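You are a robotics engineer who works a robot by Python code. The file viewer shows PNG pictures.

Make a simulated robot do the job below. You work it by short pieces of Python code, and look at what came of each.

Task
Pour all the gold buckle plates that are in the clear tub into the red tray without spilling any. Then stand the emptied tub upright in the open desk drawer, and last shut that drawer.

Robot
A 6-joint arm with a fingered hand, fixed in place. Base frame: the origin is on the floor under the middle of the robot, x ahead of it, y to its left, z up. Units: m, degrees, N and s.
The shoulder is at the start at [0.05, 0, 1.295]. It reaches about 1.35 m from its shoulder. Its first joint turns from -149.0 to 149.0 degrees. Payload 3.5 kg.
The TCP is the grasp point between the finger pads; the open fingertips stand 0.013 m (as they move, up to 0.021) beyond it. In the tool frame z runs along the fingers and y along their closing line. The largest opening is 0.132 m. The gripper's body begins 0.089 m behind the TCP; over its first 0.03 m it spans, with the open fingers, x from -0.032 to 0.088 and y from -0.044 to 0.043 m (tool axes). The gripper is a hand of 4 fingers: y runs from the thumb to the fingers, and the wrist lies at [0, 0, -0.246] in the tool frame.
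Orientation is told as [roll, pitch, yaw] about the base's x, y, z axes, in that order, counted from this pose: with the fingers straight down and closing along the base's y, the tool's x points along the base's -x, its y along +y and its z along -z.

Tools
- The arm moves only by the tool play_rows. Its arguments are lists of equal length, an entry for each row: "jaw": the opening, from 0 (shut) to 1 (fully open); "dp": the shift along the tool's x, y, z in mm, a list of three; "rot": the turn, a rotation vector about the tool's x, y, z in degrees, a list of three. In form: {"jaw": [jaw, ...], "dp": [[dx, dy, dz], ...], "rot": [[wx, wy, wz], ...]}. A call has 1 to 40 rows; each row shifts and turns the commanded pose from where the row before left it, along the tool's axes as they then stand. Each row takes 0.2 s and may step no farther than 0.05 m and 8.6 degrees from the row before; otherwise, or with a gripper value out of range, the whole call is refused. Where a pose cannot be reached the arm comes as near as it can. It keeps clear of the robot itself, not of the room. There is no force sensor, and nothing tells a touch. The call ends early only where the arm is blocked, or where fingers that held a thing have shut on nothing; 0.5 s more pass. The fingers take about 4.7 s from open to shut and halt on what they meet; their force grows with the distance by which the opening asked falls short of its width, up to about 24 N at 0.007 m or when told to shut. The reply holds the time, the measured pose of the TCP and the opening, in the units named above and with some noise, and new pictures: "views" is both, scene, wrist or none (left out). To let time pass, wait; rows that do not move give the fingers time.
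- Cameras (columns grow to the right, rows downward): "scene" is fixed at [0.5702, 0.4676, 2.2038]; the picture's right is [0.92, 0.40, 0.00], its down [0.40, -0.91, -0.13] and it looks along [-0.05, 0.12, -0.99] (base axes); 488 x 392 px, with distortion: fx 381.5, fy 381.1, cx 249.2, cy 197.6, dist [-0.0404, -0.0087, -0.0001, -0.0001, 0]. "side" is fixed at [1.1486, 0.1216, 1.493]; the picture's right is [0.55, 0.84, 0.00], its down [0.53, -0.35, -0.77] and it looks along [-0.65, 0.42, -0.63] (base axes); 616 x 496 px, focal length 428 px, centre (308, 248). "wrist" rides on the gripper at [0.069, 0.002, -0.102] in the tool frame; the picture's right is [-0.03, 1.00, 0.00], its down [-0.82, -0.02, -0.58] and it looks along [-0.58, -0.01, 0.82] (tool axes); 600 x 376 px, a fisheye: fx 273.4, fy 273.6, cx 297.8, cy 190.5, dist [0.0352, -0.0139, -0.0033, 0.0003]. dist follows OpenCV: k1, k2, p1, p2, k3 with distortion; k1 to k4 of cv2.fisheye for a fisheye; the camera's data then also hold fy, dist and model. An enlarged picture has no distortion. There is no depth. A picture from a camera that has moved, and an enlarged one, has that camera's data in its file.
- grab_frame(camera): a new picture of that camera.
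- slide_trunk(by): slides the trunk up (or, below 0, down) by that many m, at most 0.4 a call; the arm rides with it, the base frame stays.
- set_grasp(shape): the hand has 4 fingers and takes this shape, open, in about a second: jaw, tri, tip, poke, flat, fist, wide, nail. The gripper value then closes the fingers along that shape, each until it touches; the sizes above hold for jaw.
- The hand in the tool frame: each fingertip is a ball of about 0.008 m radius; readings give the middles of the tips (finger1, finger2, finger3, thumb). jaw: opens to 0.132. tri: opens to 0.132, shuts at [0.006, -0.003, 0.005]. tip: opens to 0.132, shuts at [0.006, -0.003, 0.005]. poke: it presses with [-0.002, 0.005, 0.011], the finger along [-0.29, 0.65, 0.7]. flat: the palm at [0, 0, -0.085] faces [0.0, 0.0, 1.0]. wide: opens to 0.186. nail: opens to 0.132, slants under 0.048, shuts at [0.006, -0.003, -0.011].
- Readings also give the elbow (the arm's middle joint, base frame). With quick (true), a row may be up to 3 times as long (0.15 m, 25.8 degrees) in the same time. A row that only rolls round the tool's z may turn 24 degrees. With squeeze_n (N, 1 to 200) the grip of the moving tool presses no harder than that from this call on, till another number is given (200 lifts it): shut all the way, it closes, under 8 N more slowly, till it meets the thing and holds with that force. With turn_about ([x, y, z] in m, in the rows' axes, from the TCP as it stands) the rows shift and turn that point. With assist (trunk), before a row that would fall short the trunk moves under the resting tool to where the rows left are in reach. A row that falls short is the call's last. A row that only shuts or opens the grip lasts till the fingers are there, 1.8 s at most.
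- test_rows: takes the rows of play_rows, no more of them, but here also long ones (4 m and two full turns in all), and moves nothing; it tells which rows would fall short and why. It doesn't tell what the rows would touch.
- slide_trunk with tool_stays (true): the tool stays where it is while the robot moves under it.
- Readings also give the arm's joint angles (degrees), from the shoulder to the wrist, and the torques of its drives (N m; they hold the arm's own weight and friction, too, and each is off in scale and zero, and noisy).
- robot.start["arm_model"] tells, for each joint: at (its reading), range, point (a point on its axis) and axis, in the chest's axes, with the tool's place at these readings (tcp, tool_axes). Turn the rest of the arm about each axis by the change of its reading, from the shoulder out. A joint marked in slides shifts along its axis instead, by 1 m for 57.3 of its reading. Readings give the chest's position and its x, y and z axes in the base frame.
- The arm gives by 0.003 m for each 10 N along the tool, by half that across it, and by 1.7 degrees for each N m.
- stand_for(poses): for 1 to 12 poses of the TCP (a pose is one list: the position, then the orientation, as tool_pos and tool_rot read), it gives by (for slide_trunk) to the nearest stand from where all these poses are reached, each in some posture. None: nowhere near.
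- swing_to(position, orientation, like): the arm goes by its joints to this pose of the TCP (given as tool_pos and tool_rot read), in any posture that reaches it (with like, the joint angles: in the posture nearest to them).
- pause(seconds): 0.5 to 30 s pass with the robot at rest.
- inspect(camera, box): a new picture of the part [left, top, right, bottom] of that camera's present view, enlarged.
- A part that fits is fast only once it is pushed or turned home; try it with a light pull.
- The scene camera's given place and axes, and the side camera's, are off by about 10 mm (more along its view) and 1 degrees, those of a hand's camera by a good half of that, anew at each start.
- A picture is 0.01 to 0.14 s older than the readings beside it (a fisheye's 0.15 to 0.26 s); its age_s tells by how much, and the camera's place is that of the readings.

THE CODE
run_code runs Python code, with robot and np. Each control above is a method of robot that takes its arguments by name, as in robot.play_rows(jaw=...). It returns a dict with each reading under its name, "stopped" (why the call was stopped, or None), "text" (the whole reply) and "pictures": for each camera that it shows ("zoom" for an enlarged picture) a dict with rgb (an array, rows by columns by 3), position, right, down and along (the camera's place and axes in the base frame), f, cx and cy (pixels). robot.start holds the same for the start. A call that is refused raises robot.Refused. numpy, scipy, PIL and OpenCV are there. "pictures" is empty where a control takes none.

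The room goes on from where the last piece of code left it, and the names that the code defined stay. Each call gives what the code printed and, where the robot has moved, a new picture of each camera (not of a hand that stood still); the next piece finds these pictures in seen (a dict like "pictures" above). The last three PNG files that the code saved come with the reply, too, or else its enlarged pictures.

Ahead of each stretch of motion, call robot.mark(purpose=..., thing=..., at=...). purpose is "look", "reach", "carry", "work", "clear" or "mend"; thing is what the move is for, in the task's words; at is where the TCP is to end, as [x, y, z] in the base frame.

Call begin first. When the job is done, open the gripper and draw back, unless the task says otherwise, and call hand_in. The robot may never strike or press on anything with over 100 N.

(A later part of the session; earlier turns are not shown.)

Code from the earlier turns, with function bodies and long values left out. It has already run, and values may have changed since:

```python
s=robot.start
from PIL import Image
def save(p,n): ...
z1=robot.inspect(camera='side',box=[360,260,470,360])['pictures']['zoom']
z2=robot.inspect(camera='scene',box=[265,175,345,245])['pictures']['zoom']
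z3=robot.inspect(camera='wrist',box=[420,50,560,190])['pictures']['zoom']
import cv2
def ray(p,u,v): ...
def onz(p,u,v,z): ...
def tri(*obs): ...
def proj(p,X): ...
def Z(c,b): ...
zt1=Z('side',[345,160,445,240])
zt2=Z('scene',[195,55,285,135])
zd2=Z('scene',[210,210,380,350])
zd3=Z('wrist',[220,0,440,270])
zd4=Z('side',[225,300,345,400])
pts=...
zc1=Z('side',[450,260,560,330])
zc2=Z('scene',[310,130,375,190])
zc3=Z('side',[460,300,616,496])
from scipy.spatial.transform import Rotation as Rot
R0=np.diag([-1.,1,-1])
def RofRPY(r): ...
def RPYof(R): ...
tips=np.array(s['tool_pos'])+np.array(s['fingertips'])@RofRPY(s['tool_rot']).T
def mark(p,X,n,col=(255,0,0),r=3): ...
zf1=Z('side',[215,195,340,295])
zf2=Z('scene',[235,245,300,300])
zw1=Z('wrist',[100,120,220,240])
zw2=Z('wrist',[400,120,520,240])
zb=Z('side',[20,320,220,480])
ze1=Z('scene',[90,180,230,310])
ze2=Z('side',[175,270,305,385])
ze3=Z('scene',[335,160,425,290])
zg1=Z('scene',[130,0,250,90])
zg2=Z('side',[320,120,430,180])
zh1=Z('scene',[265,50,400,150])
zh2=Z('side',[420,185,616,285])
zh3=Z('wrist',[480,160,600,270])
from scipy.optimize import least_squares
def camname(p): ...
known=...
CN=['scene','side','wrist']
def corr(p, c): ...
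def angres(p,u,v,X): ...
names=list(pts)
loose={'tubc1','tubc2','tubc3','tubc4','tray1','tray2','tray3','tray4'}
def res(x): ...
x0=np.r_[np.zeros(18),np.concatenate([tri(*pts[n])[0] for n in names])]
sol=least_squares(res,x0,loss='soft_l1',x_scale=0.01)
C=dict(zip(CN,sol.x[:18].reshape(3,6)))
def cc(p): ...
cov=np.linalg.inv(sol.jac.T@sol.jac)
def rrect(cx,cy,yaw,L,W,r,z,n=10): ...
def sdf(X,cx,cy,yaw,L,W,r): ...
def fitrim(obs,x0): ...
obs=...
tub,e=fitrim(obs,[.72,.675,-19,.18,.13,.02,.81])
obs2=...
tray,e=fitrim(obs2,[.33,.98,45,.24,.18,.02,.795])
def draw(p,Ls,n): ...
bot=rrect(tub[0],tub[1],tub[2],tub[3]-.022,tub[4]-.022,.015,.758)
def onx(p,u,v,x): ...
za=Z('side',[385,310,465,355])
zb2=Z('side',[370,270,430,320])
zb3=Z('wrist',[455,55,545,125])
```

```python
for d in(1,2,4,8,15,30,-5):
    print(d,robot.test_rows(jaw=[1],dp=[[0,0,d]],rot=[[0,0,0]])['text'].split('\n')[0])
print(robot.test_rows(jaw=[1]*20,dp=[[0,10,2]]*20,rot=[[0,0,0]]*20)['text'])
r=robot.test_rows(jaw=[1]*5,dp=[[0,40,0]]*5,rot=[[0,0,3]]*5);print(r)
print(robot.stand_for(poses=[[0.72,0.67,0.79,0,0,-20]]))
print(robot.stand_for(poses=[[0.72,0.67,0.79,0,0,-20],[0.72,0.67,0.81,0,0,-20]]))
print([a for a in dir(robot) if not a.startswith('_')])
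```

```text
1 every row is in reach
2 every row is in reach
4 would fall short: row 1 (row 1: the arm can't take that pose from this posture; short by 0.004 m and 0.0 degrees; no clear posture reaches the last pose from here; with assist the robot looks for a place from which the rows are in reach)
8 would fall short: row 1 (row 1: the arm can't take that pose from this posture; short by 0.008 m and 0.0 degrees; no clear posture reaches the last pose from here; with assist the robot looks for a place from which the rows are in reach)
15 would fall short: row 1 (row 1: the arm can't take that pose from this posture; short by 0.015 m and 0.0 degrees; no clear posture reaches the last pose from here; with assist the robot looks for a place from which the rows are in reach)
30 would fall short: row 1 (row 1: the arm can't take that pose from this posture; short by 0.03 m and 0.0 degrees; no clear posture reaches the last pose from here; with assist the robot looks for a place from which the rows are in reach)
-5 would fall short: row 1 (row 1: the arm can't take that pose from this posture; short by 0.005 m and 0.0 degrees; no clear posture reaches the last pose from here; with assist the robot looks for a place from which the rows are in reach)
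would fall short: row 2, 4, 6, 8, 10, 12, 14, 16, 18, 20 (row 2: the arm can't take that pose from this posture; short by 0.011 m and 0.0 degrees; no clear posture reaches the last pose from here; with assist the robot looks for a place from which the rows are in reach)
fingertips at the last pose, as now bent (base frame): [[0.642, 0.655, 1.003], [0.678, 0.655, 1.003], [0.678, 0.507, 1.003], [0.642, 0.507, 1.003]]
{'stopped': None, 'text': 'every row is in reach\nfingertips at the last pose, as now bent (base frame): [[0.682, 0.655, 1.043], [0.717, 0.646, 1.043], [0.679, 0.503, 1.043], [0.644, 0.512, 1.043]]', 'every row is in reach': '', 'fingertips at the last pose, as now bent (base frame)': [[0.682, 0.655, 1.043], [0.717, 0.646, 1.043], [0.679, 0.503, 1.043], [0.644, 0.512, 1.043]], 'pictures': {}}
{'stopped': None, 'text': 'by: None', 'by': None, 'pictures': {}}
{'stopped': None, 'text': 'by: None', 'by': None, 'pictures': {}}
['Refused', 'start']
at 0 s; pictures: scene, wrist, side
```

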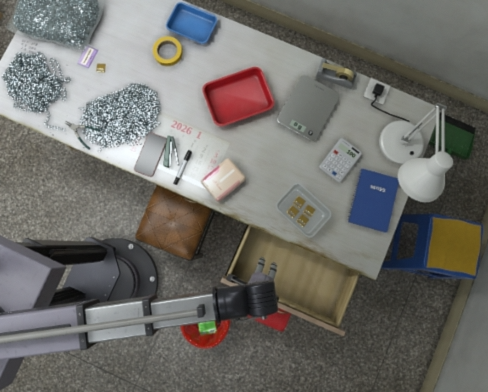

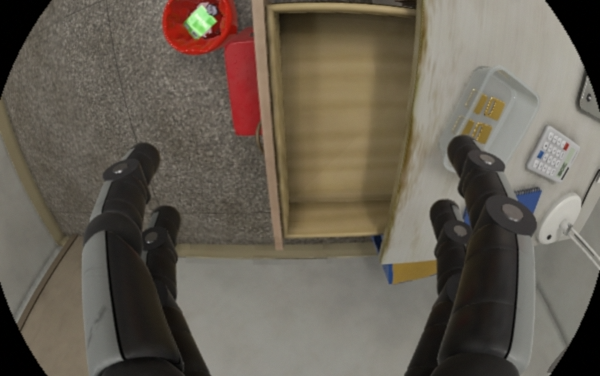

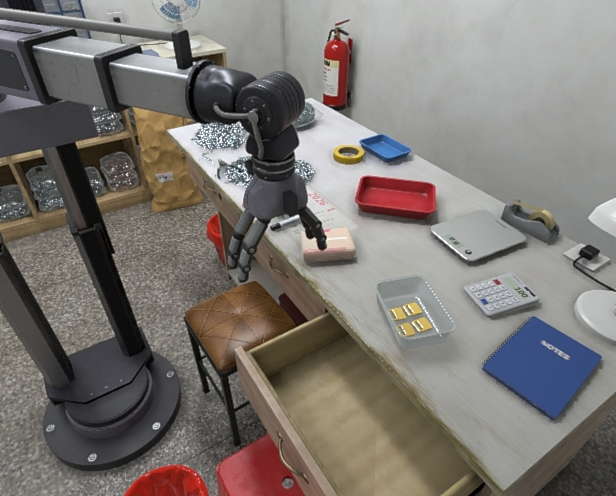

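```python
obs=[(cc(z1),[(107,130),(130,101),(220,86),(310,72),(355,88),(430,194),(505,312),(512,333),(490,354),(380,376),(270,394),(232,381),(170,261)]),
(cc(z2),[(80,177),(88,153),(130,103),(175,54),(200,44),(222,52),(300,121),(380,192),(391,217),(383,240),(340,290),(295,338),(270,349),(247,341),(170,273),(90,202)]),
(cc(zb3),[(262,232),(370,272),(465,312),(482,338),(474,365),(400,465),(330,560),(222,252),(150,342),(80,430)])]
tub,e=fitrim(obs,[.72,.675,-19,.18,.13,.02,.81]);print(tub,e)
def ring(d,z): return rrect(tub[0],tub[1],tub[2],tub[3]-2*d,tub[4]-2*d,max(tub[5]-d,.008),z)
Ls=[ring(0,tub[6]),ring(.0055,tub[6]),ring(.012,.762)]
draw(cc(zb2),Ls,'a.png');draw(cc(za),Ls,'b.png');draw(cc(z2),Ls,'c.png')
```

```text
[  0.7222   0.6733 -19.3458   0.1796   0.1326   0.0273   0.8155] 0.011732267731037582
at 0 s; pictures: a.png, b.png, c.png
```

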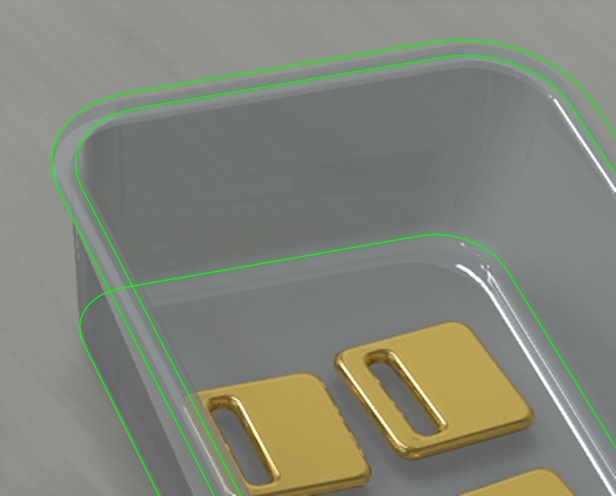

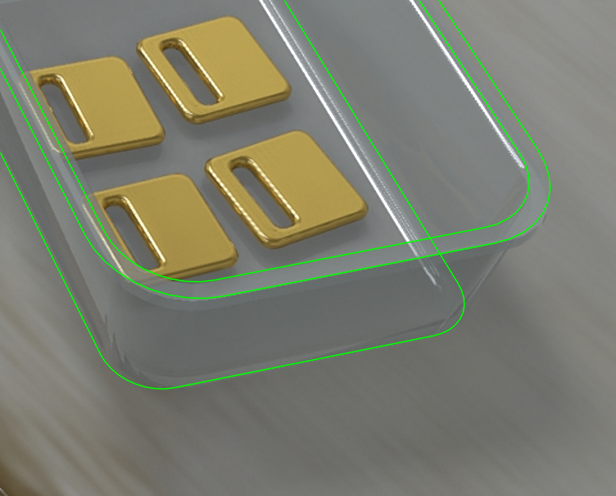

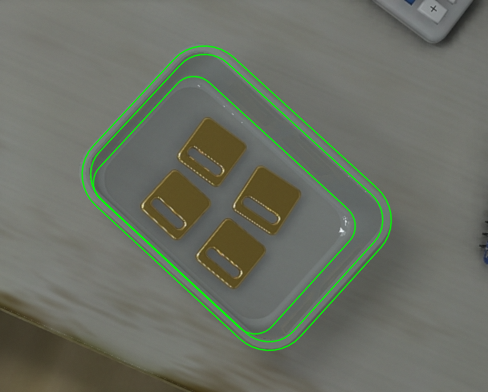

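```python
from scipy.spatial.transform import Slerp
tub=np.array([.722,.674,-19.4,.178,.129,.024,.813])
WL=0.2463
def Rz(a): return Rot.from_euler('z',a,degrees=True).as_matrix()
def Ry(a): return Rot.from_euler('y',a,degrees=True).as_matrix()
def Rx(a): return Rot.from_euler('x',a,degrees=True).as_matrix()
AL,BE=32,9
def Rtool(yaw,th=0,be=BE,al=AL): return Rz(yaw)@Ry(th)@Rx(be)@Ry(-al)@R0
last=s
def pose(r=None):
    r=r or last;return np.array(r['tool_pos']),RofRPY(r['tool_rot'])
def wrist(p,R): return p-WL*R[:,2]
def show(r):
    global last;last=r
    print(r['text'])
    return r
def torows(poses,p,R):
    dp=[];ro=[]
    for p2,R2 in poses:
        dp.append((R.T@(p2-p)*1000).round(3).tolist());ro.append(np.degrees(Rot.from_matrix(R.T@R2).as_rotvec()).round(4).tolist());p,R=p2,R2
    return dp,ro
def ease(n):
    t=np.arange(1,n+1)/n;return t*t*(3-2*t)
Rg=Rtool(tub[2]);Pg=np.r_[tub[:2],0]+Rz(tub[2])@[-.025,-.056,.790]
Wg=wrist(Pg,Rg);print(Pg,Wg,RPYof(Rg))
p,R=pose();W0=wrist(p,R);W1=np.r_[Wg[:2],W0[2]]
sl=Slerp([0,1],Rot.from_matrix([R,Rg]))
ps=[]
for t in ease(14):
    Rt=sl(t).as_matrix();ps.append((W0+(W1-W0)*t+WL*Rt[:,2],Rt))
dp,ro=torows(ps,p,R)
t=robot.test_rows(jaw=[.24]*len(dp),dp=dp,rot=ro);print(t['text'])
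if t['text'].startswith('every'):
    ps[-1]=(ps[-1][0]-[0,0,.010],ps[-1][1])
    dp,ro=torows(ps,p,R)
    robot.mark(purpose='reach',thing='clear tub',at=Pg.tolist())
    show(robot.play_rows(jaw=[.24]*len(dp),dp=dp,rot=ro));print(ps[-1][0])
```

```text
[0.6798 0.6295 0.79  ] [0.5459 0.642  0.9963] [ 10.5789 -31.5603 -24.983 ]
every row is in reach
fingertips at the last pose, as now bent (base frame): [[0.693, 0.705, 1.086], [0.72, 0.692, 1.105], [0.672, 0.554, 1.082], [0.644, 0.567, 1.063]]
clock: 3.1
tool_pos: [0.6812, 0.6262, 1.0872]
tool_rot: [10.2, -31.0, -24.6]
width: 0.0309
shape: jaw
fingertips: [[0.0183, 0.0236, 0.005], [-0.0186, 0.023, 0.0053], [-0.0181, -0.0239, 0.0048], [0.0183, -0.0237, 0.0055]]
joint angles: [-52.1, 0.0, 9.5, 9.5, -28.3, -73.1, -11.9]
joint torques: [-0.34, 0.03, -0.38, -0.22, -0.49, 0.22, 0.03]
elbow: [0.4875, 0.5589, 1.2929]
out of reach, approached as far as the arm can: row 14 (row 14: the arm can't take that pose from this posture; short by 0.01 m and 1.0 degrees)
joints allow a turn about the tool's z of: [180.0, -160.0]
trunk travel left (down, up): [-0.96, 0.01]
chest position: [0.0011, 0.0005, 1.2944]
chest axes: [[1.0, 0.0, -0.0001], [0.0, 1.0, 0.0], [0.0001, 0.0, 1.0]]
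[0.6798 0.6295 1.0778]
at 3 s; pictures: scene, wrist, side
```

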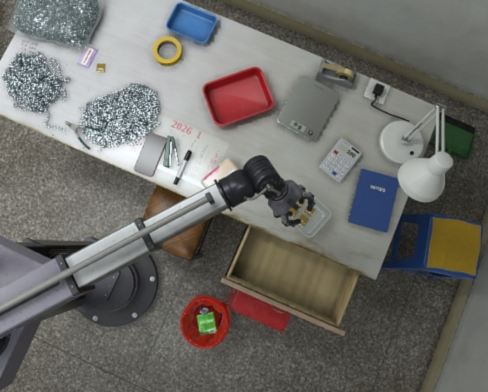

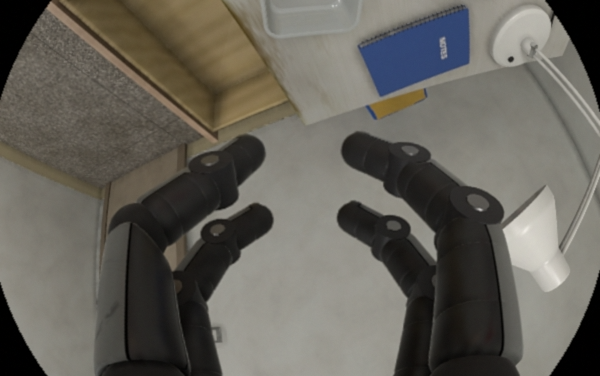

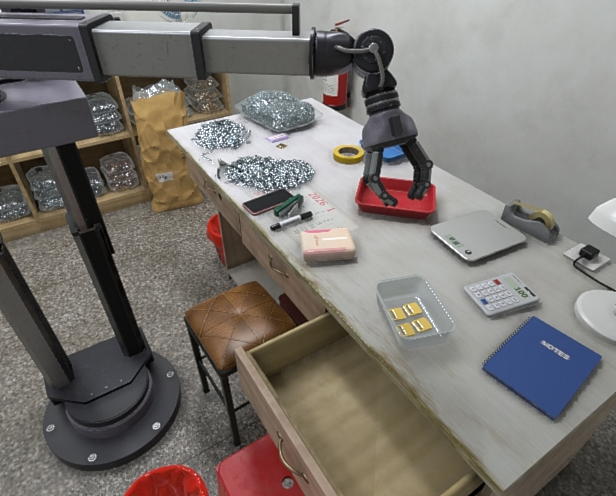

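```python
def tipsof(r=None):
    r=r or last;p,R=pose(r);return p+np.array(r['fingertips'])@R.T
zk1=Z('side',[355,150,445,220]);tipsk1=tipsof();wk1=seen['wrist'];wk1z=Z('wrist',[230,0,400,130]);wk1y=Z('wrist',[350,0,490,110]);wk1x=Z('wrist',[150,30,320,160])
show(robot.slide_trunk(by=-0.235))
zk2=Z('side',[345,225,465,355]);wk2=robot.grab_frame(camera='wrist')['pictures']['wrist']
Ls=[ring(0,tub[6]),ring(.012,.760)]
draw(cc(wk2),Ls,'a.png');mark(cc(zk2),tipsof(),'b.png');mark(cc(zk1),tipsk1,'c.png');print(tipsof())
```

```text
clock: 6.2
tool_pos: [0.6809, 0.6283, 0.8527]
tool_rot: [10.2, -31.0, -24.6]
width: 0.0309
shape: jaw
fingertips: [[0.0183, 0.0236, 0.005], [-0.0186, 0.023, 0.0053], [-0.0181, -0.0239, 0.0048], [0.0183, -0.0237, 0.0055]]
joint angles: [-52.1, 0.0, 9.5, 9.5, -28.3, -73.1, -11.9]
joint torques: [0.18, 0.04, 0.26, 0.12, -0.41, 0.18, -0.02]
elbow: [0.4867, 0.559, 1.0605]
trunk travel left (down, up): [-0.725, 0.245]
chest position: [0.001, -0.0006, 1.0597]
chest axes: [[1.0, 0.0, 0.0], [0.0, 1.0, 0.0], [0.0, 0.0, 1.0]]
[[0.677  0.6566 0.8426]
 [0.7057 0.6429 0.8613]
 [0.6898 0.5993 0.8543]
 [0.6618 0.6124 0.835 ]]
at 6 s; pictures: scene, wrist, side, a.png, b.png, c.png
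```

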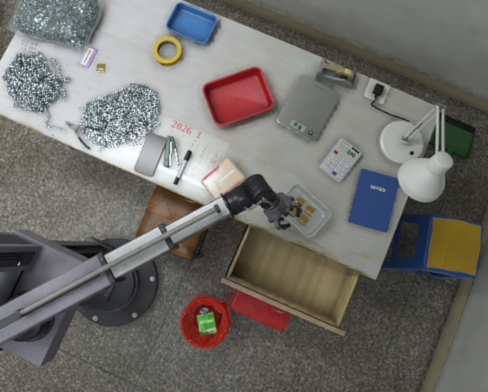

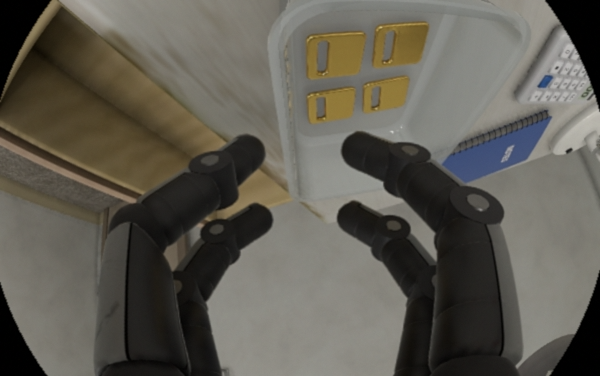

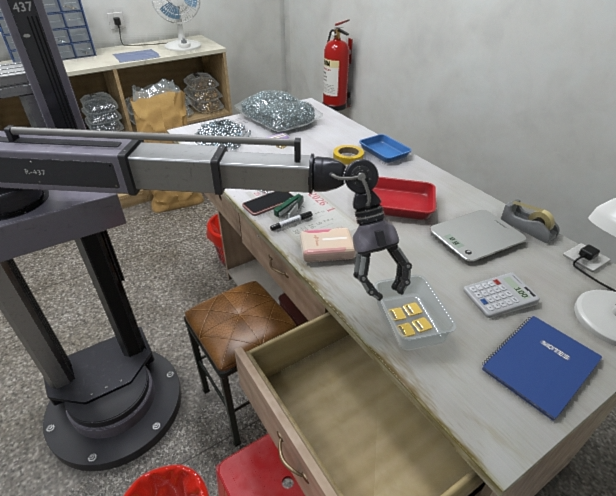

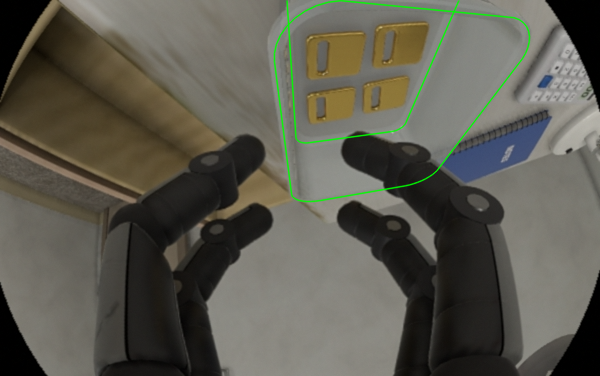

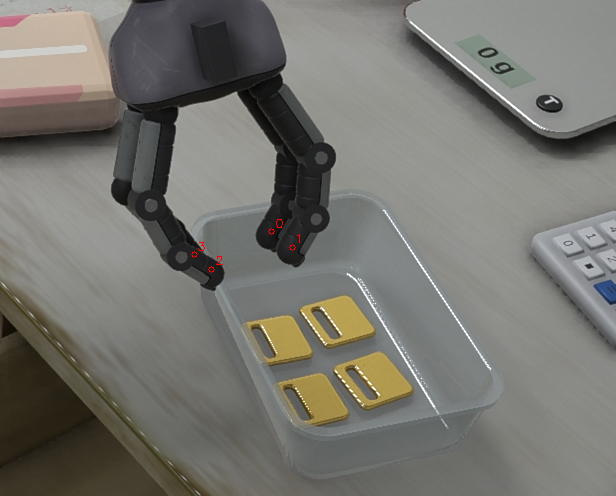

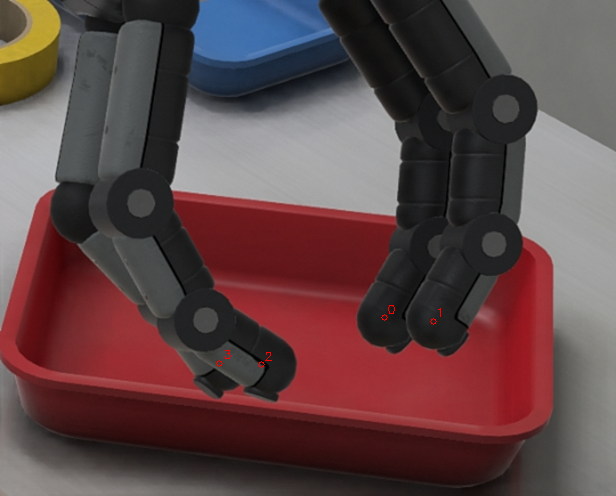

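```python
for n,uv in dict(B=(336,55),A=(401,44),D=(332,105),C=(386,94)).items():
    print(n,tri(*[(cc(p),u,v) for p,u,v in pts[n]],(cc(wk2),*uv)))
for uv in[(268,40),(274,90),(282,150)]:
    X=onz(cc(wk2),*uv,.813);print(Rz(tub[2]).T@(X-np.r_[tub[:2],0]))
print((tipsof()-np.r_[tub[:2],0.062])@Rz(tub[2]))
zz=Z('wrist',[250,0,450,210])
```

```text
B (array([0.6926, 0.6601, 0.7635]), [0.0017, 0.0006, 0.0004, 0.0015])
A (array([0.7009, 0.703 , 0.7625]), [0.0006, 0.0003, 0.0003, 0.0011])
D (array([0.7391, 0.6449, 0.7635]), [0.002, 0.0004, 0.0017])
C (array([0.7473, 0.6873, 0.7632]), [0.0001, 0.0003, 0.0011, 0.0013])
[-0.0754 -0.0657  0.813 ]
[-0.0494 -0.066   0.813 ]
[-0.0009 -0.0664  0.813 ]
[[-0.0366 -0.0314  0.7806]
 [-0.005  -0.0348  0.7993]
 [-0.0056 -0.0812  0.7923]
 [-0.0363 -0.078   0.773 ]]
at 6 s; pictures: 058_zoom.png
```

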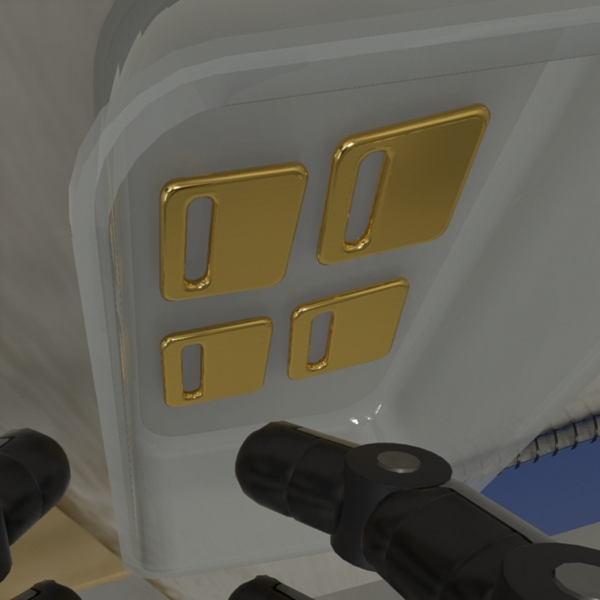

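```python
show(robot.slide_trunk(by=-0.0595))
show(robot.play_rows(jaw=[0],dp=[[0,0,0]],rot=[[0,0,0]]))
zk3=Z('side',[345,235,465,355]);zk4=Z('scene',[265,175,345,245]);wk3=robot.grab_frame(camera='wrist')['pictures']['wrist']
draw(cc(wk3),Ls,'a.png');draw(cc(zk3),Ls,'b.png');draw(cc(zk4),Ls,'c.png');print(tipsof())
```

```text
clock: 7.5
tool_pos: [0.6788, 0.6268, 0.7932]
tool_rot: [10.2, -31.1, -24.6]
width: 0.0309
shape: jaw
fingertips: [[0.0183, 0.0236, 0.005], [-0.0186, 0.023, 0.0053], [-0.0181, -0.0239, 0.0048], [0.0183, -0.0237, 0.0055]]
joint angles: [-52.1, 0.0, 9.4, 9.4, -28.4, -73.1, -11.9]
joint torques: [0.07, 0.02, -0.09, 0.18, -0.39, 0.24, -0.01]
elbow: [0.4888, 0.56, 0.9984]
trunk travel left (down, up): [-0.665, 0.305]
chest position: [0.0003, -0.0004, 0.9998]
chest axes: [[1.0, 0.0, 0.0], [0.0, 1.0, 0.0001], [0.0, -0.0001, 1.0]]
clock: 9.3
tool_pos: [0.6788, 0.6268, 0.7929]
tool_rot: [10.2, -31.2, -24.5]
width: 0.0
shape: jaw
fingertips: [[0.0176, 0.0066, 0.0046], [-0.0183, 0.0069, 0.0033], [-0.0184, -0.0053, 0.0036], [0.0179, -0.005, 0.0043]]
joint angles: [-52.1, 0.0, 9.5, 9.5, -28.3, -73.1, -12.0]
joint torques: [0.23, 0.02, 0.21, 0.08, -0.63, 0.34, 0.03]
elbow: [0.4888, 0.56, 0.9984]
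joints allow a turn about the tool's z of: [180.0, -160.0]
trunk travel left (down, up): [-0.665, 0.305]
chest position: [0.0004, -0.0002, 0.9998]
chest axes: [[1.0, 0.0, -0.0001], [0.0, 1.0, -0.0001], [0.0001, 0.0001, 1.0]]
[[0.6697 0.639  0.7809]
 [0.6971 0.6266 0.8006]
 [0.6933 0.6151 0.7986]
 [0.6656 0.6283 0.7793]]
at 9 s; pictures: scene, wrist, side, a.png, b.png, c.png
```

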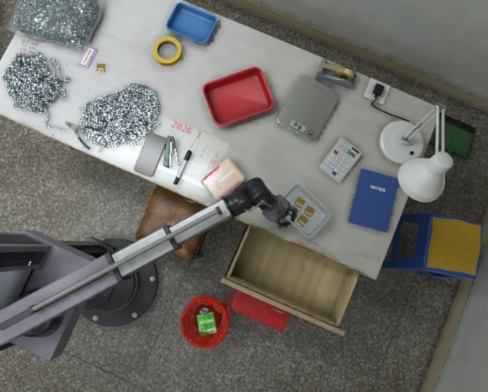

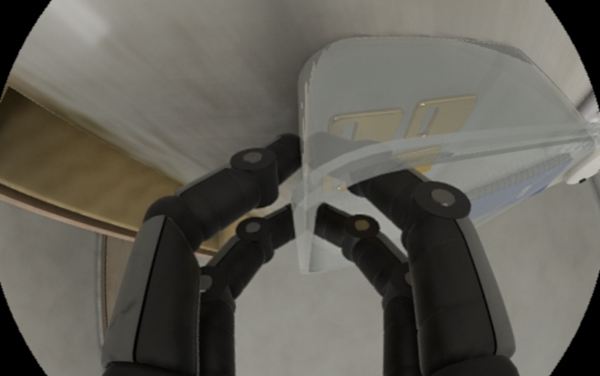

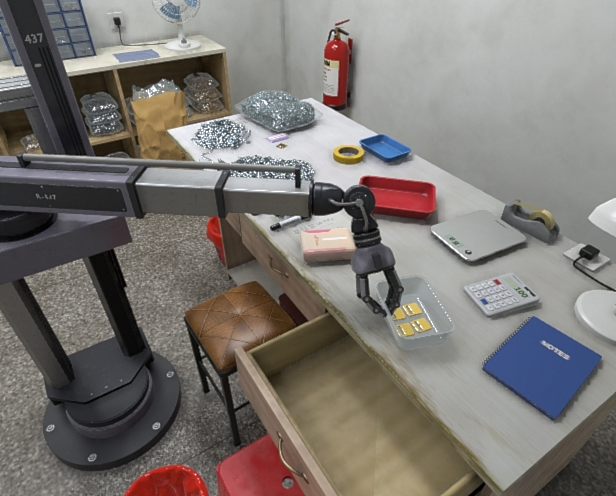

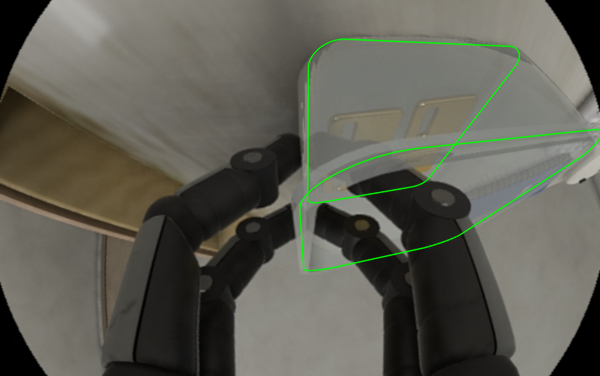

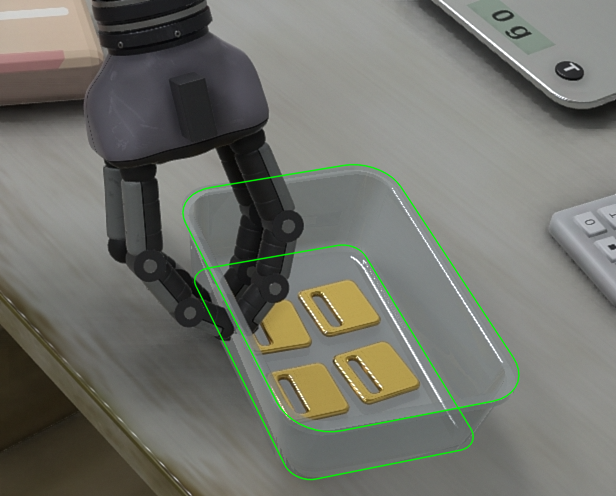

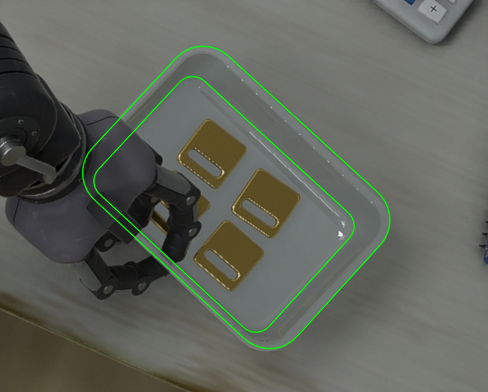

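```python
pg,Rg_m=pose()
robot.mark(purpose='carry',thing='clear tub',at=[0.20,1.03,0.96])
show(robot.slide_trunk(by=0.04))
# tub pose in tool frame (origin: rim centre)
Tc=Rg_m.T@(np.r_[tub[0]-.0005,tub[1]-.0015,tub[6]]-pg);TR=Rg_m.T@Rz(tub[2])
rimL=rrect(0,0,0,tub[3],tub[4],tub[5],0);botL=rrect(0,0,0,tub[3]-.023,tub[4]-.023,.013,-.055)
def tubW(p,R,L,T=None):
    c,M=T or (Tc,TR);return p+(c+L@M.T)@R.T
def look(b1,b2):
    global v1,v2,v3
    v1=Z('side',b1);v2=Z('scene',b2);v3=robot.grab_frame(camera='wrist')['pictures']['wrist']
    redraw()
def redraw():
    p,R=pose();Ls=[tubW(p,R,rimL),tubW(p,R,botL)]
    draw(cc(v1),Ls,'a.png');draw(cc(v2),Ls,'b.png');draw(cc(v3),Ls,'c.png')
look([355,235,475,345],[265,175,345,245])
```

```text
clock: 10.4
tool_pos: [0.6802, 0.627, 0.8327]
tool_rot: [10.1, -31.2, -24.5]
width: 0.0
shape: jaw
fingertips: [[0.0176, 0.0066, 0.0046], [-0.0183, 0.0069, 0.0033], [-0.0184, -0.0053, 0.0036], [0.0179, -0.005, 0.0043]]
joint angles: [-52.1, 0.0, 9.5, 9.5, -28.3, -73.2, -12.0]
joint torques: [-0.25, 0.05, 0.07, -0.26, -0.7, 0.43, 0.06]
elbow: [0.487, 0.5613, 1.0393]
trunk travel left (down, up): [-0.705, 0.265]
chest position: [0.0003, -0.0001, 1.0409]
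chest axes: [[1.0, 0.0, -0.0001], [0.0, 1.0, -0.0001], [0.0001, 0.0001, 1.0]]
at 10 s; pictures: scene, wrist, side, a.png, b.png, c.png
```

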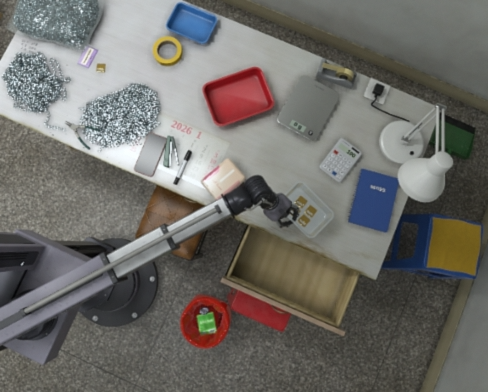

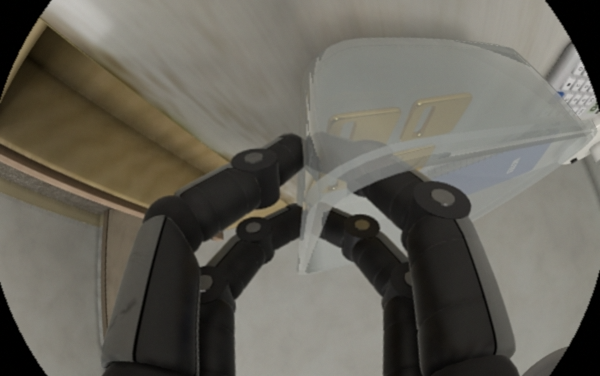

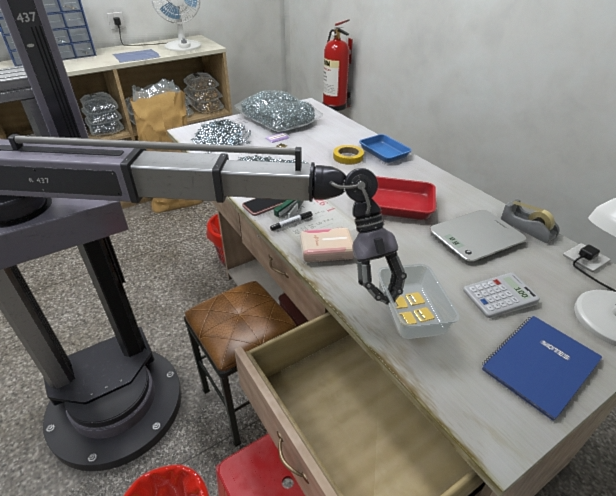

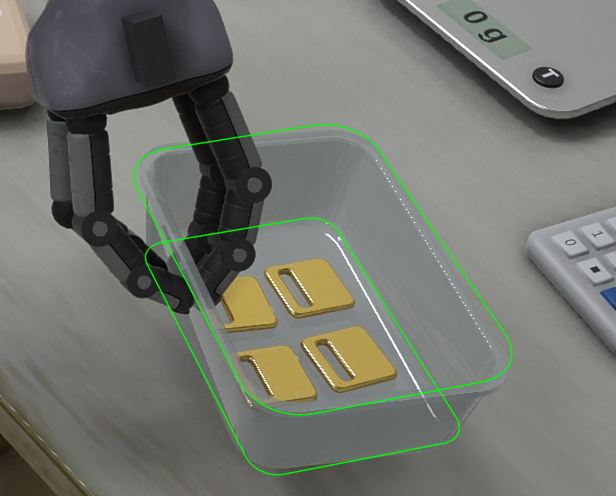

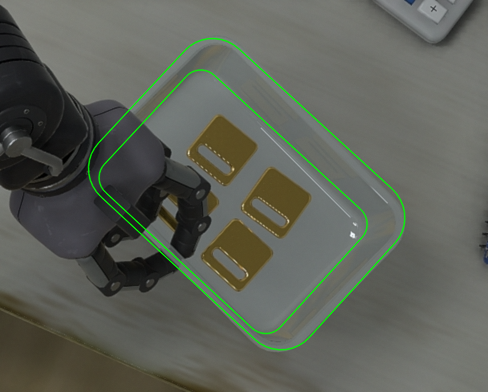

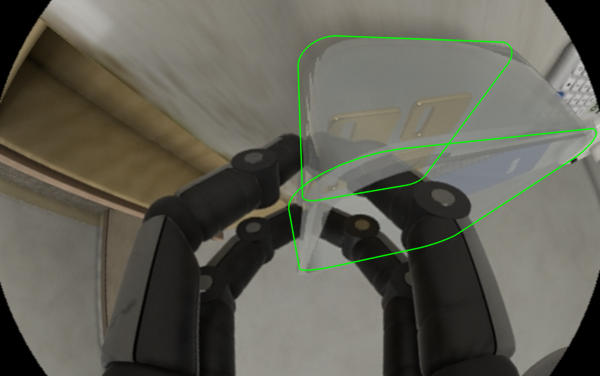

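```python
PY=-46.;pdir=Rz(PY)[:,0]
lipL=np.array([[tub[3]/2,0,0]])
def Rt_(yaw,th,roll=0): return Rz(yaw)@Ry(th)@Rx(roll)@TR.T
def ik(W,R):
    az=np.degrees(np.arctan2(W[1],W[0]-.05));rad=np.hypot(W[1],W[0]-.05)
    z=Rz(az).T@R[:,2]
    return np.round([az,rad,np.degrees(np.arctan2(z[1],-z[2])),np.degrees(np.arccos(z[0]))],2)
lipT=np.r_[tray[:2],0]-0.028*pdir
def pourW(th,H):
    R=Rt_(PY,th);l=tubW(WL*R[:,2],R,lipL)[0]
    return np.r_[lipT[:2]-l[:2],H],R
for th in(0,15,30,45,60,75,85,90,95,100,105,110,115,120,125):
    W,R=pourW(th,0);p=W+WL*R[:,2]
    print(th,W[:2],'lip',tubW(p,R,lipL)[0,2].round(3),'bot',tubW(p,R,botL)[:,2].min().round(3),'tcp',p,ik(W,R))
```

```text
0 [0.0765 1.1113] lip -0.187 bot -0.242 tcp [ 0.1893  1.0409 -0.2073] [ 88.63   1.11 -28.9  105.94]
15 [0.1159 1.0704] lip -0.244 bot -0.294 tcp [ 0.1884  1.0419 -0.2337] [ 86.48   1.07 -17.59  95.61]
30 [0.1642 1.0205] lip -0.284 bot -0.326 tcp [ 0.1929  1.0371 -0.244 ] [83.62  1.03 -6.26 85.4 ]
45 [0.2179 0.9648] lip -0.304 bot -0.335 tcp [ 0.2027  1.0271 -0.2378] [80.13  0.98  6.18 76.2 ]
60 [0.2736 0.9072] lip -0.304 bot -0.322 tcp [ 0.2168  1.0124 -0.2154] [76.16  0.93 20.44 68.92]
75 [0.3273 0.8516] lip -0.283 bot -0.286 tcp [ 0.2346  0.9941 -0.1782] [71.96  0.9  36.58 64.31]
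85 [0.3602 0.8175] lip -0.258 bot -0.252 tcp [ 0.2478  0.9804 -0.1465] [69.22  0.87 48.04 62.84]
90 [0.3754 0.8017] lip -0.243 bot -0.232 tcp [ 0.2546  0.9733 -0.129 ] [67.91  0.87 53.84 62.55]
95 [0.3896 0.787 ] lip -0.226 bot -0.21 tcp [ 0.2616  0.9661 -0.1104] [66.66  0.86 59.65 62.51]
100 [0.4028 0.7734] lip -0.207 bot -0.186 tcp [ 0.2686  0.9588 -0.091 ] [65.48  0.85 65.43 62.69]
105 [0.4147 0.7611] lip -0.186 bot -0.161 tcp [ 0.2756  0.9516 -0.0709] [64.4   0.84 71.16 63.03]
110 [0.4253 0.7501] lip -0.164 bot -0.135 tcp [ 0.2826  0.9444 -0.0503] [63.42  0.84 76.82 63.5 ]
115 [0.4346 0.7405] lip -0.141 bot -0.107 tcp [ 0.2894  0.9373 -0.0292] [62.55  0.83 82.41 64.06]
120 [0.4424 0.7324] lip -0.117 bot -0.079 tcp [ 0.2961  0.9303 -0.008 ] [61.82  0.83 87.94 64.66]
125 [0.4487 0.7258] lip -0.092 bot -0.051 tcp [0.3026 0.9236 0.0133] [61.22  0.83 93.41 65.28]
at 10 s; pictures: none, as the robot has not moved
```

```python
show(robot.slide_trunk(by=0.107))
def play(ps,jaw=0,base=None,**k):
    p,R=base or pose();dp,ro=torows(ps,p,R)
    jw=list(jaw) if np.ndim(jaw) else [jaw]*len(dp)
    t=robot.test_rows(jaw=jw,dp=dp,rot=ro)
    print('max',np.linalg.norm(dp,axis=1).max().round(1),np.linalg.norm(ro,axis=1).max().round(1),t['text'].split('\n')[0])
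    if not t['text'].startswith('every'): raise RuntimeError('not in reach')
    r=show(robot.play_rows(jaw=jw,dp=dp,rot=ro,**k));print('aim',ps[-1][0],RPYof(ps[-1][1]));return r
p,R=pose();H=wrist(p,R)[2];l0=tubW(p,R,lipL)[0]
sm=lambda t:(lambda t:t*t*(3-2*t))(np.clip(t,0,1))
E=Rot.from_matrix(R@Rt_(tub[2],0).T).as_rotvec()
ps=[]
for i in range(1,37):
    a=sm(i/22);th=84*sm((i-11)/25)
    Rr=Rot.from_rotvec(E*(1-a)).as_matrix()@Rt_(tub[2]+(PY-tub[2])*a,th)
    l=tubW(WL*Rr[:,2],Rr,lipL)[0];W=np.r_[(l0+(lipT-l0)*a-l)[:2],H]
    ps.append((W+WL*Rr[:,2],Rr))
robot.mark(purpose='carry',thing='clear tub',at=ps[-1][0].tolist())
play(ps)
look([335,110,475,240],[190,50,300,150])
```

```text
clock: 12.2
tool_pos: [0.6811, 0.6264, 0.9393]
tool_rot: [10.1, -31.0, -24.5]
width: 0.0
shape: jaw
fingertips: [[0.0176, 0.0066, 0.0046], [-0.0183, 0.0069, 0.0033], [-0.0184, -0.0053, 0.0036], [0.0179, -0.005, 0.0043]]
joint angles: [-52.1, 0.0, 9.5, 9.5, -28.2, -73.2, -12.0]
joint torques: [-0.29, 0.01, -0.14, -0.29, -0.72, 0.42, 0.04]
elbow: [0.4873, 0.5628, 1.1459]
trunk travel left (down, up): [-0.812, 0.158]
chest position: [0.0005, -0.0008, 1.1463]
chest axes: [[1.0, 0.0, -0.0001], [0.0, 1.0, -0.0002], [0.0001, 0.0002, 1.0]]
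max 43.8 5.0 every row is in reach
clock: 19.8
tool_pos: [0.2452, 0.9812, 0.9972]
tool_rot: [2.0, 52.6, -53.2]
width: 0.0
shape: jaw
fingertips: [[0.0176, 0.0066, 0.0046], [-0.0183, 0.0069, 0.0033], [-0.0184, -0.0053, 0.0036], [0.0179, -0.005, 0.0043]]
joint angles: [-69.6, 0.0, 11.3, 11.3, 46.9, -62.7, 21.7]
joint torques: [0.08, 0.02, 0.24, 0.07, 0.91, 0.47, -0.04]
elbow: [0.32, 0.7246, 1.1476]
joints allow a turn about the tool's z of: [150.0, -190.0]
trunk travel left (down, up): [-0.812, 0.158]
chest position: [0.0, 0.0008, 1.1453]
chest axes: [[1.0, 0.0, 0.0], [0.0, 1.0, -0.0001], [0.0, 0.0001, 1.0]]
aim [0.2464 0.9818 0.9972] [  1.8531  52.482  -53.1723]
at 20 s; pictures: scene, wrist, side, a.png, b.png, c.png
```

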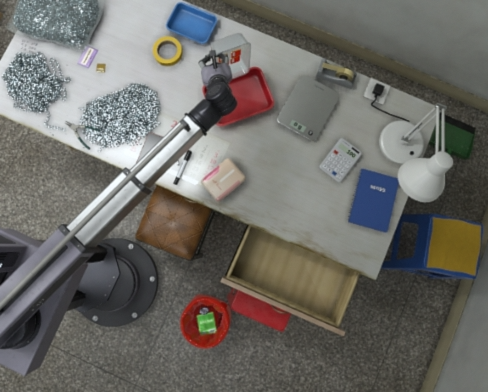

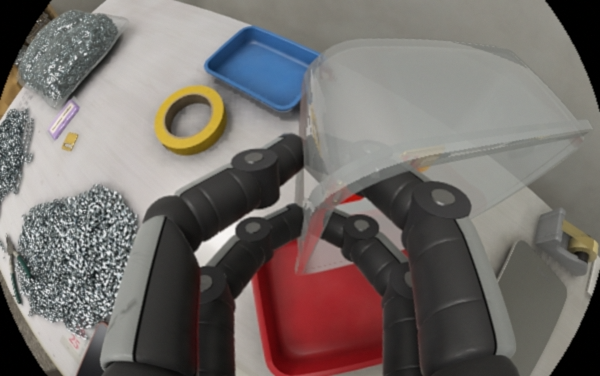

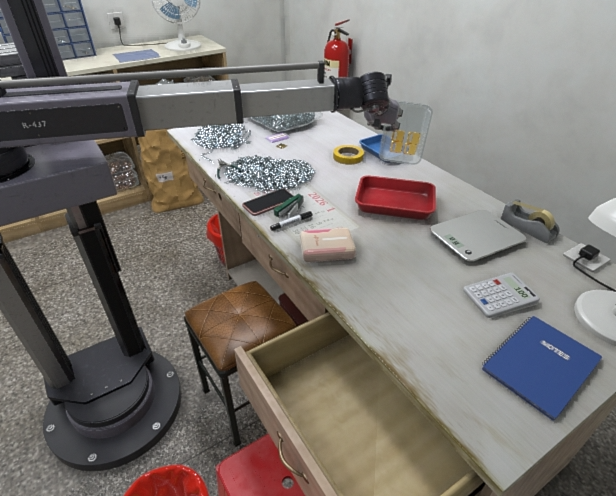

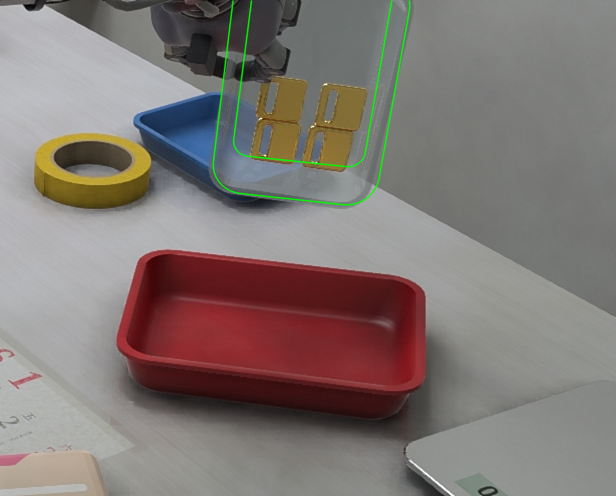

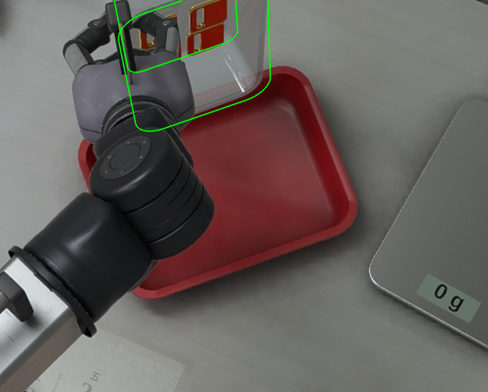

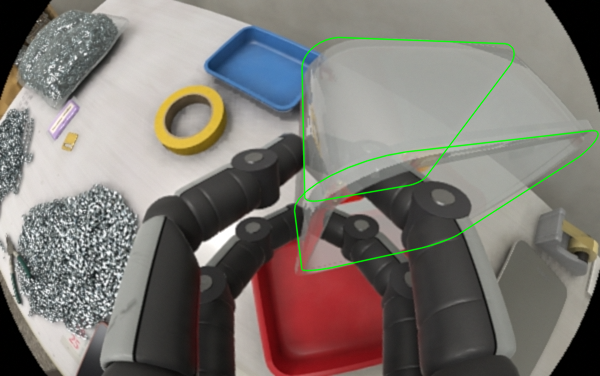

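```python
W,R=pourW(99,1.066)
robot.mark(purpose='work',thing='gold buckle plates',at=(W+WL*R[:,2]).tolist())
show(robot.slide_trunk(by=-0.080))
def tilt(t0,t1,n):
    H=last['chest position'][2]*.5+wrist(*pose())[2]*.5;ps=[]
    for t in ease(n):
        W,R=pourW(t0+(t1-t0)*t,H);ps.append((W+WL*R[:,2],R))
    return play(ps)
tilt(84,99,10)
look([335,120,475,240],[190,50,300,150])
```

```text
clock: 21.3
tool_pos: [0.2442, 0.9824, 0.917]
tool_rot: [2.1, 52.4, -53.2]
width: 0.0
shape: jaw
fingertips: [[0.0176, 0.0066, 0.0046], [-0.0183, 0.0069, 0.0033], [-0.0184, -0.0053, 0.0036], [0.0179, -0.005, 0.0043]]
joint angles: [-69.6, 0.0, 11.3, 11.3, 46.8, -62.7, 21.8]
joint torques: [-0.09, 0.03, 0.22, 0.07, 0.85, 0.43, -0.02]
elbow: [0.3207, 0.7265, 1.0688]
trunk travel left (down, up): [-0.732, 0.238]
chest position: [-0.0013, -0.0002, 1.0678]
chest axes: [[1.0, 0.0, 0.0], [0.0, 1.0, -0.0001], [0.0, 0.0001, 1.0]]
max 9.4 2.2 every row is in reach
clock: 23.8
tool_pos: [0.2666, 0.9604, 0.972]
tool_rot: [-2.7, 67.2, -56.8]
width: 0.0
shape: jaw
fingertips: [[0.0182, 0.0067, 0.0043], [-0.0183, 0.0069, 0.0033], [-0.0184, -0.0053, 0.0036], [0.0179, -0.005, 0.0043]]
joint angles: [-65.6, 0.0, 10.6, 10.6, 64.3, -63.0, 13.5]
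joint torques: [0.3, 0.04, -0.05, 0.0, 1.14, 0.34, -0.08]
elbow: [0.36, 0.6866, 1.0667]
joints allow a turn about the tool's z of: [150.0, -180.0]
trunk travel left (down, up): [-0.732, 0.238]
chest position: [-0.0013, -0.0002, 1.0678]
chest axes: [[1.0, 0.0, 0.0], [0.0, 1.0, -0.0001], [0.0, 0.0001, 1.0]]
aim [0.2672 0.9603 0.9726] [ -2.9499  67.2982 -57.3628]
at 24 s; pictures: scene, wrist, side, a.png, b.png, c.png
```

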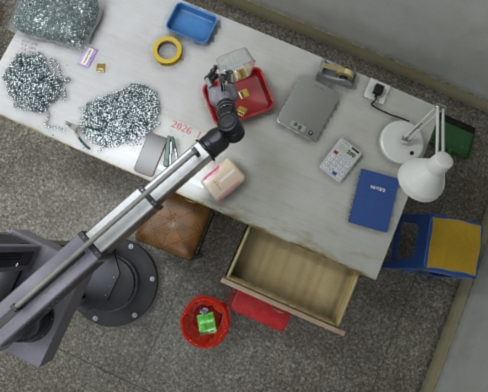

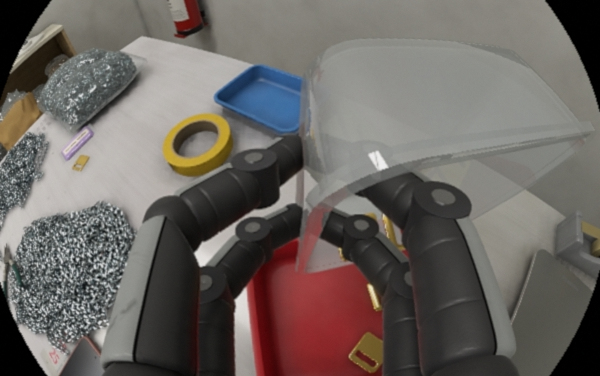

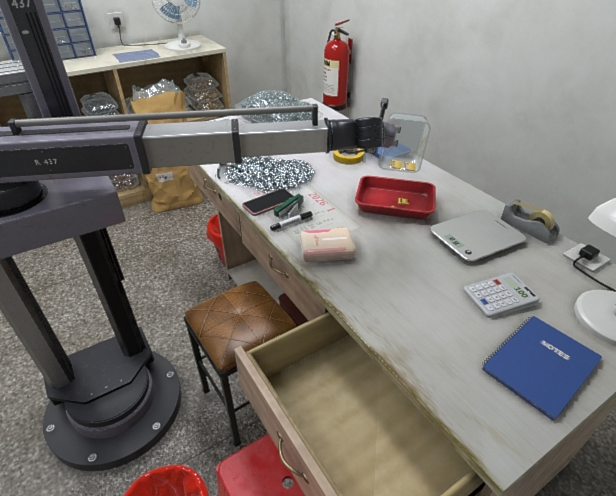

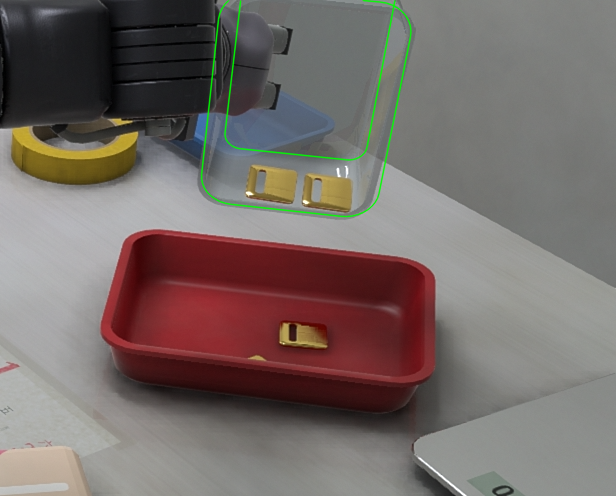

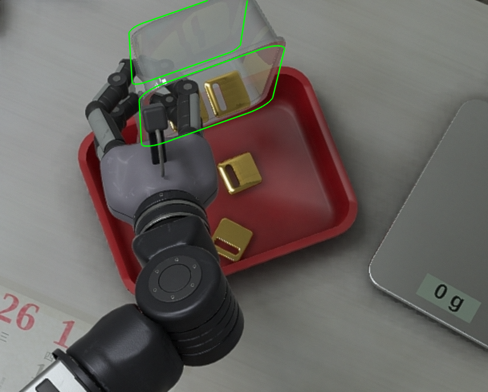

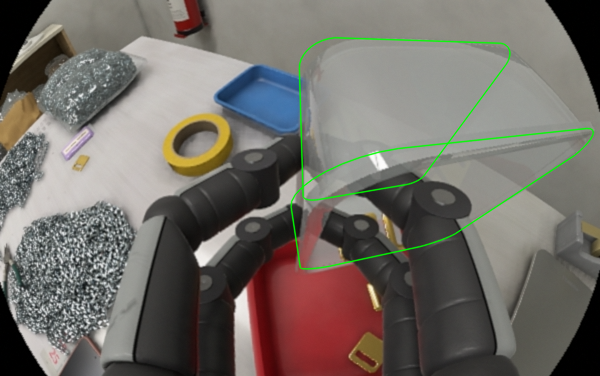

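```python
W,R=pourW(114,1.006)
robot.mark(purpose='work',thing='gold buckle plates',at=(W+WL*R[:,2]).tolist())
show(robot.slide_trunk(by=-0.060))
tilt(99,114,10)
look([335,120,475,240],[190,50,300,150])
```

```text
clock: 25.0
tool_pos: [0.2687, 0.9587, 0.9126]
tool_rot: [-2.7, 67.1, -56.8]
width: 0.0
shape: jaw
fingertips: [[0.0182, 0.0067, 0.0043], [-0.0183, 0.0069, 0.0033], [-0.0184, -0.0053, 0.0036], [0.0179, -0.005, 0.0043]]
joint angles: [-65.6, 0.0, 10.6, 10.6, 64.2, -63.0, 13.5]
joint torques: [0.21, 0.05, -0.03, 0.42, 0.97, 0.21, 0.01]
elbow: [0.359, 0.6872, 1.0062]
trunk travel left (down, up): [-0.672, 0.298]
chest position: [-0.0003, 0.0008, 1.0079]
chest axes: [[1.0, 0.0, 0.0], [0.0, 1.0, 0.0], [0.0, 0.0, 1.0]]
max 10.2 2.2 every row is in reach
clock: 27.4
tool_pos: [0.2872, 0.94, 0.9747]
tool_rot: [-22.9, 81.5, -76.9]
width: 0.0
shape: jaw
fingertips: [[0.0182, 0.0067, 0.0043], [-0.0183, 0.0069, 0.0033], [-0.0184, -0.0053, 0.0036], [0.0179, -0.005, 0.0043]]
joint angles: [-62.8, 0.0, 10.2, 10.2, 81.4, -63.7, 7.1]
joint torques: [0.22, 0.04, 0.07, -0.16, 1.16, 0.13, -0.06]
elbow: [0.3858, 0.6531, 1.0061]
joints allow a turn about the tool's z of: [160.0, -180.0]
trunk travel left (down, up): [-0.672, 0.298]
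chest position: [-0.0003, 0.0008, 1.0074]
chest axes: [[1.0, 0.0, 0.0], [0.0, 1.0, 0.0], [0.0, 0.0, 1.0]]
aim [0.2881 0.9387 0.9746] [-23.136   81.502  -76.9673]
at 27 s; pictures: scene, wrist, side, a.png, b.png, c.png
```

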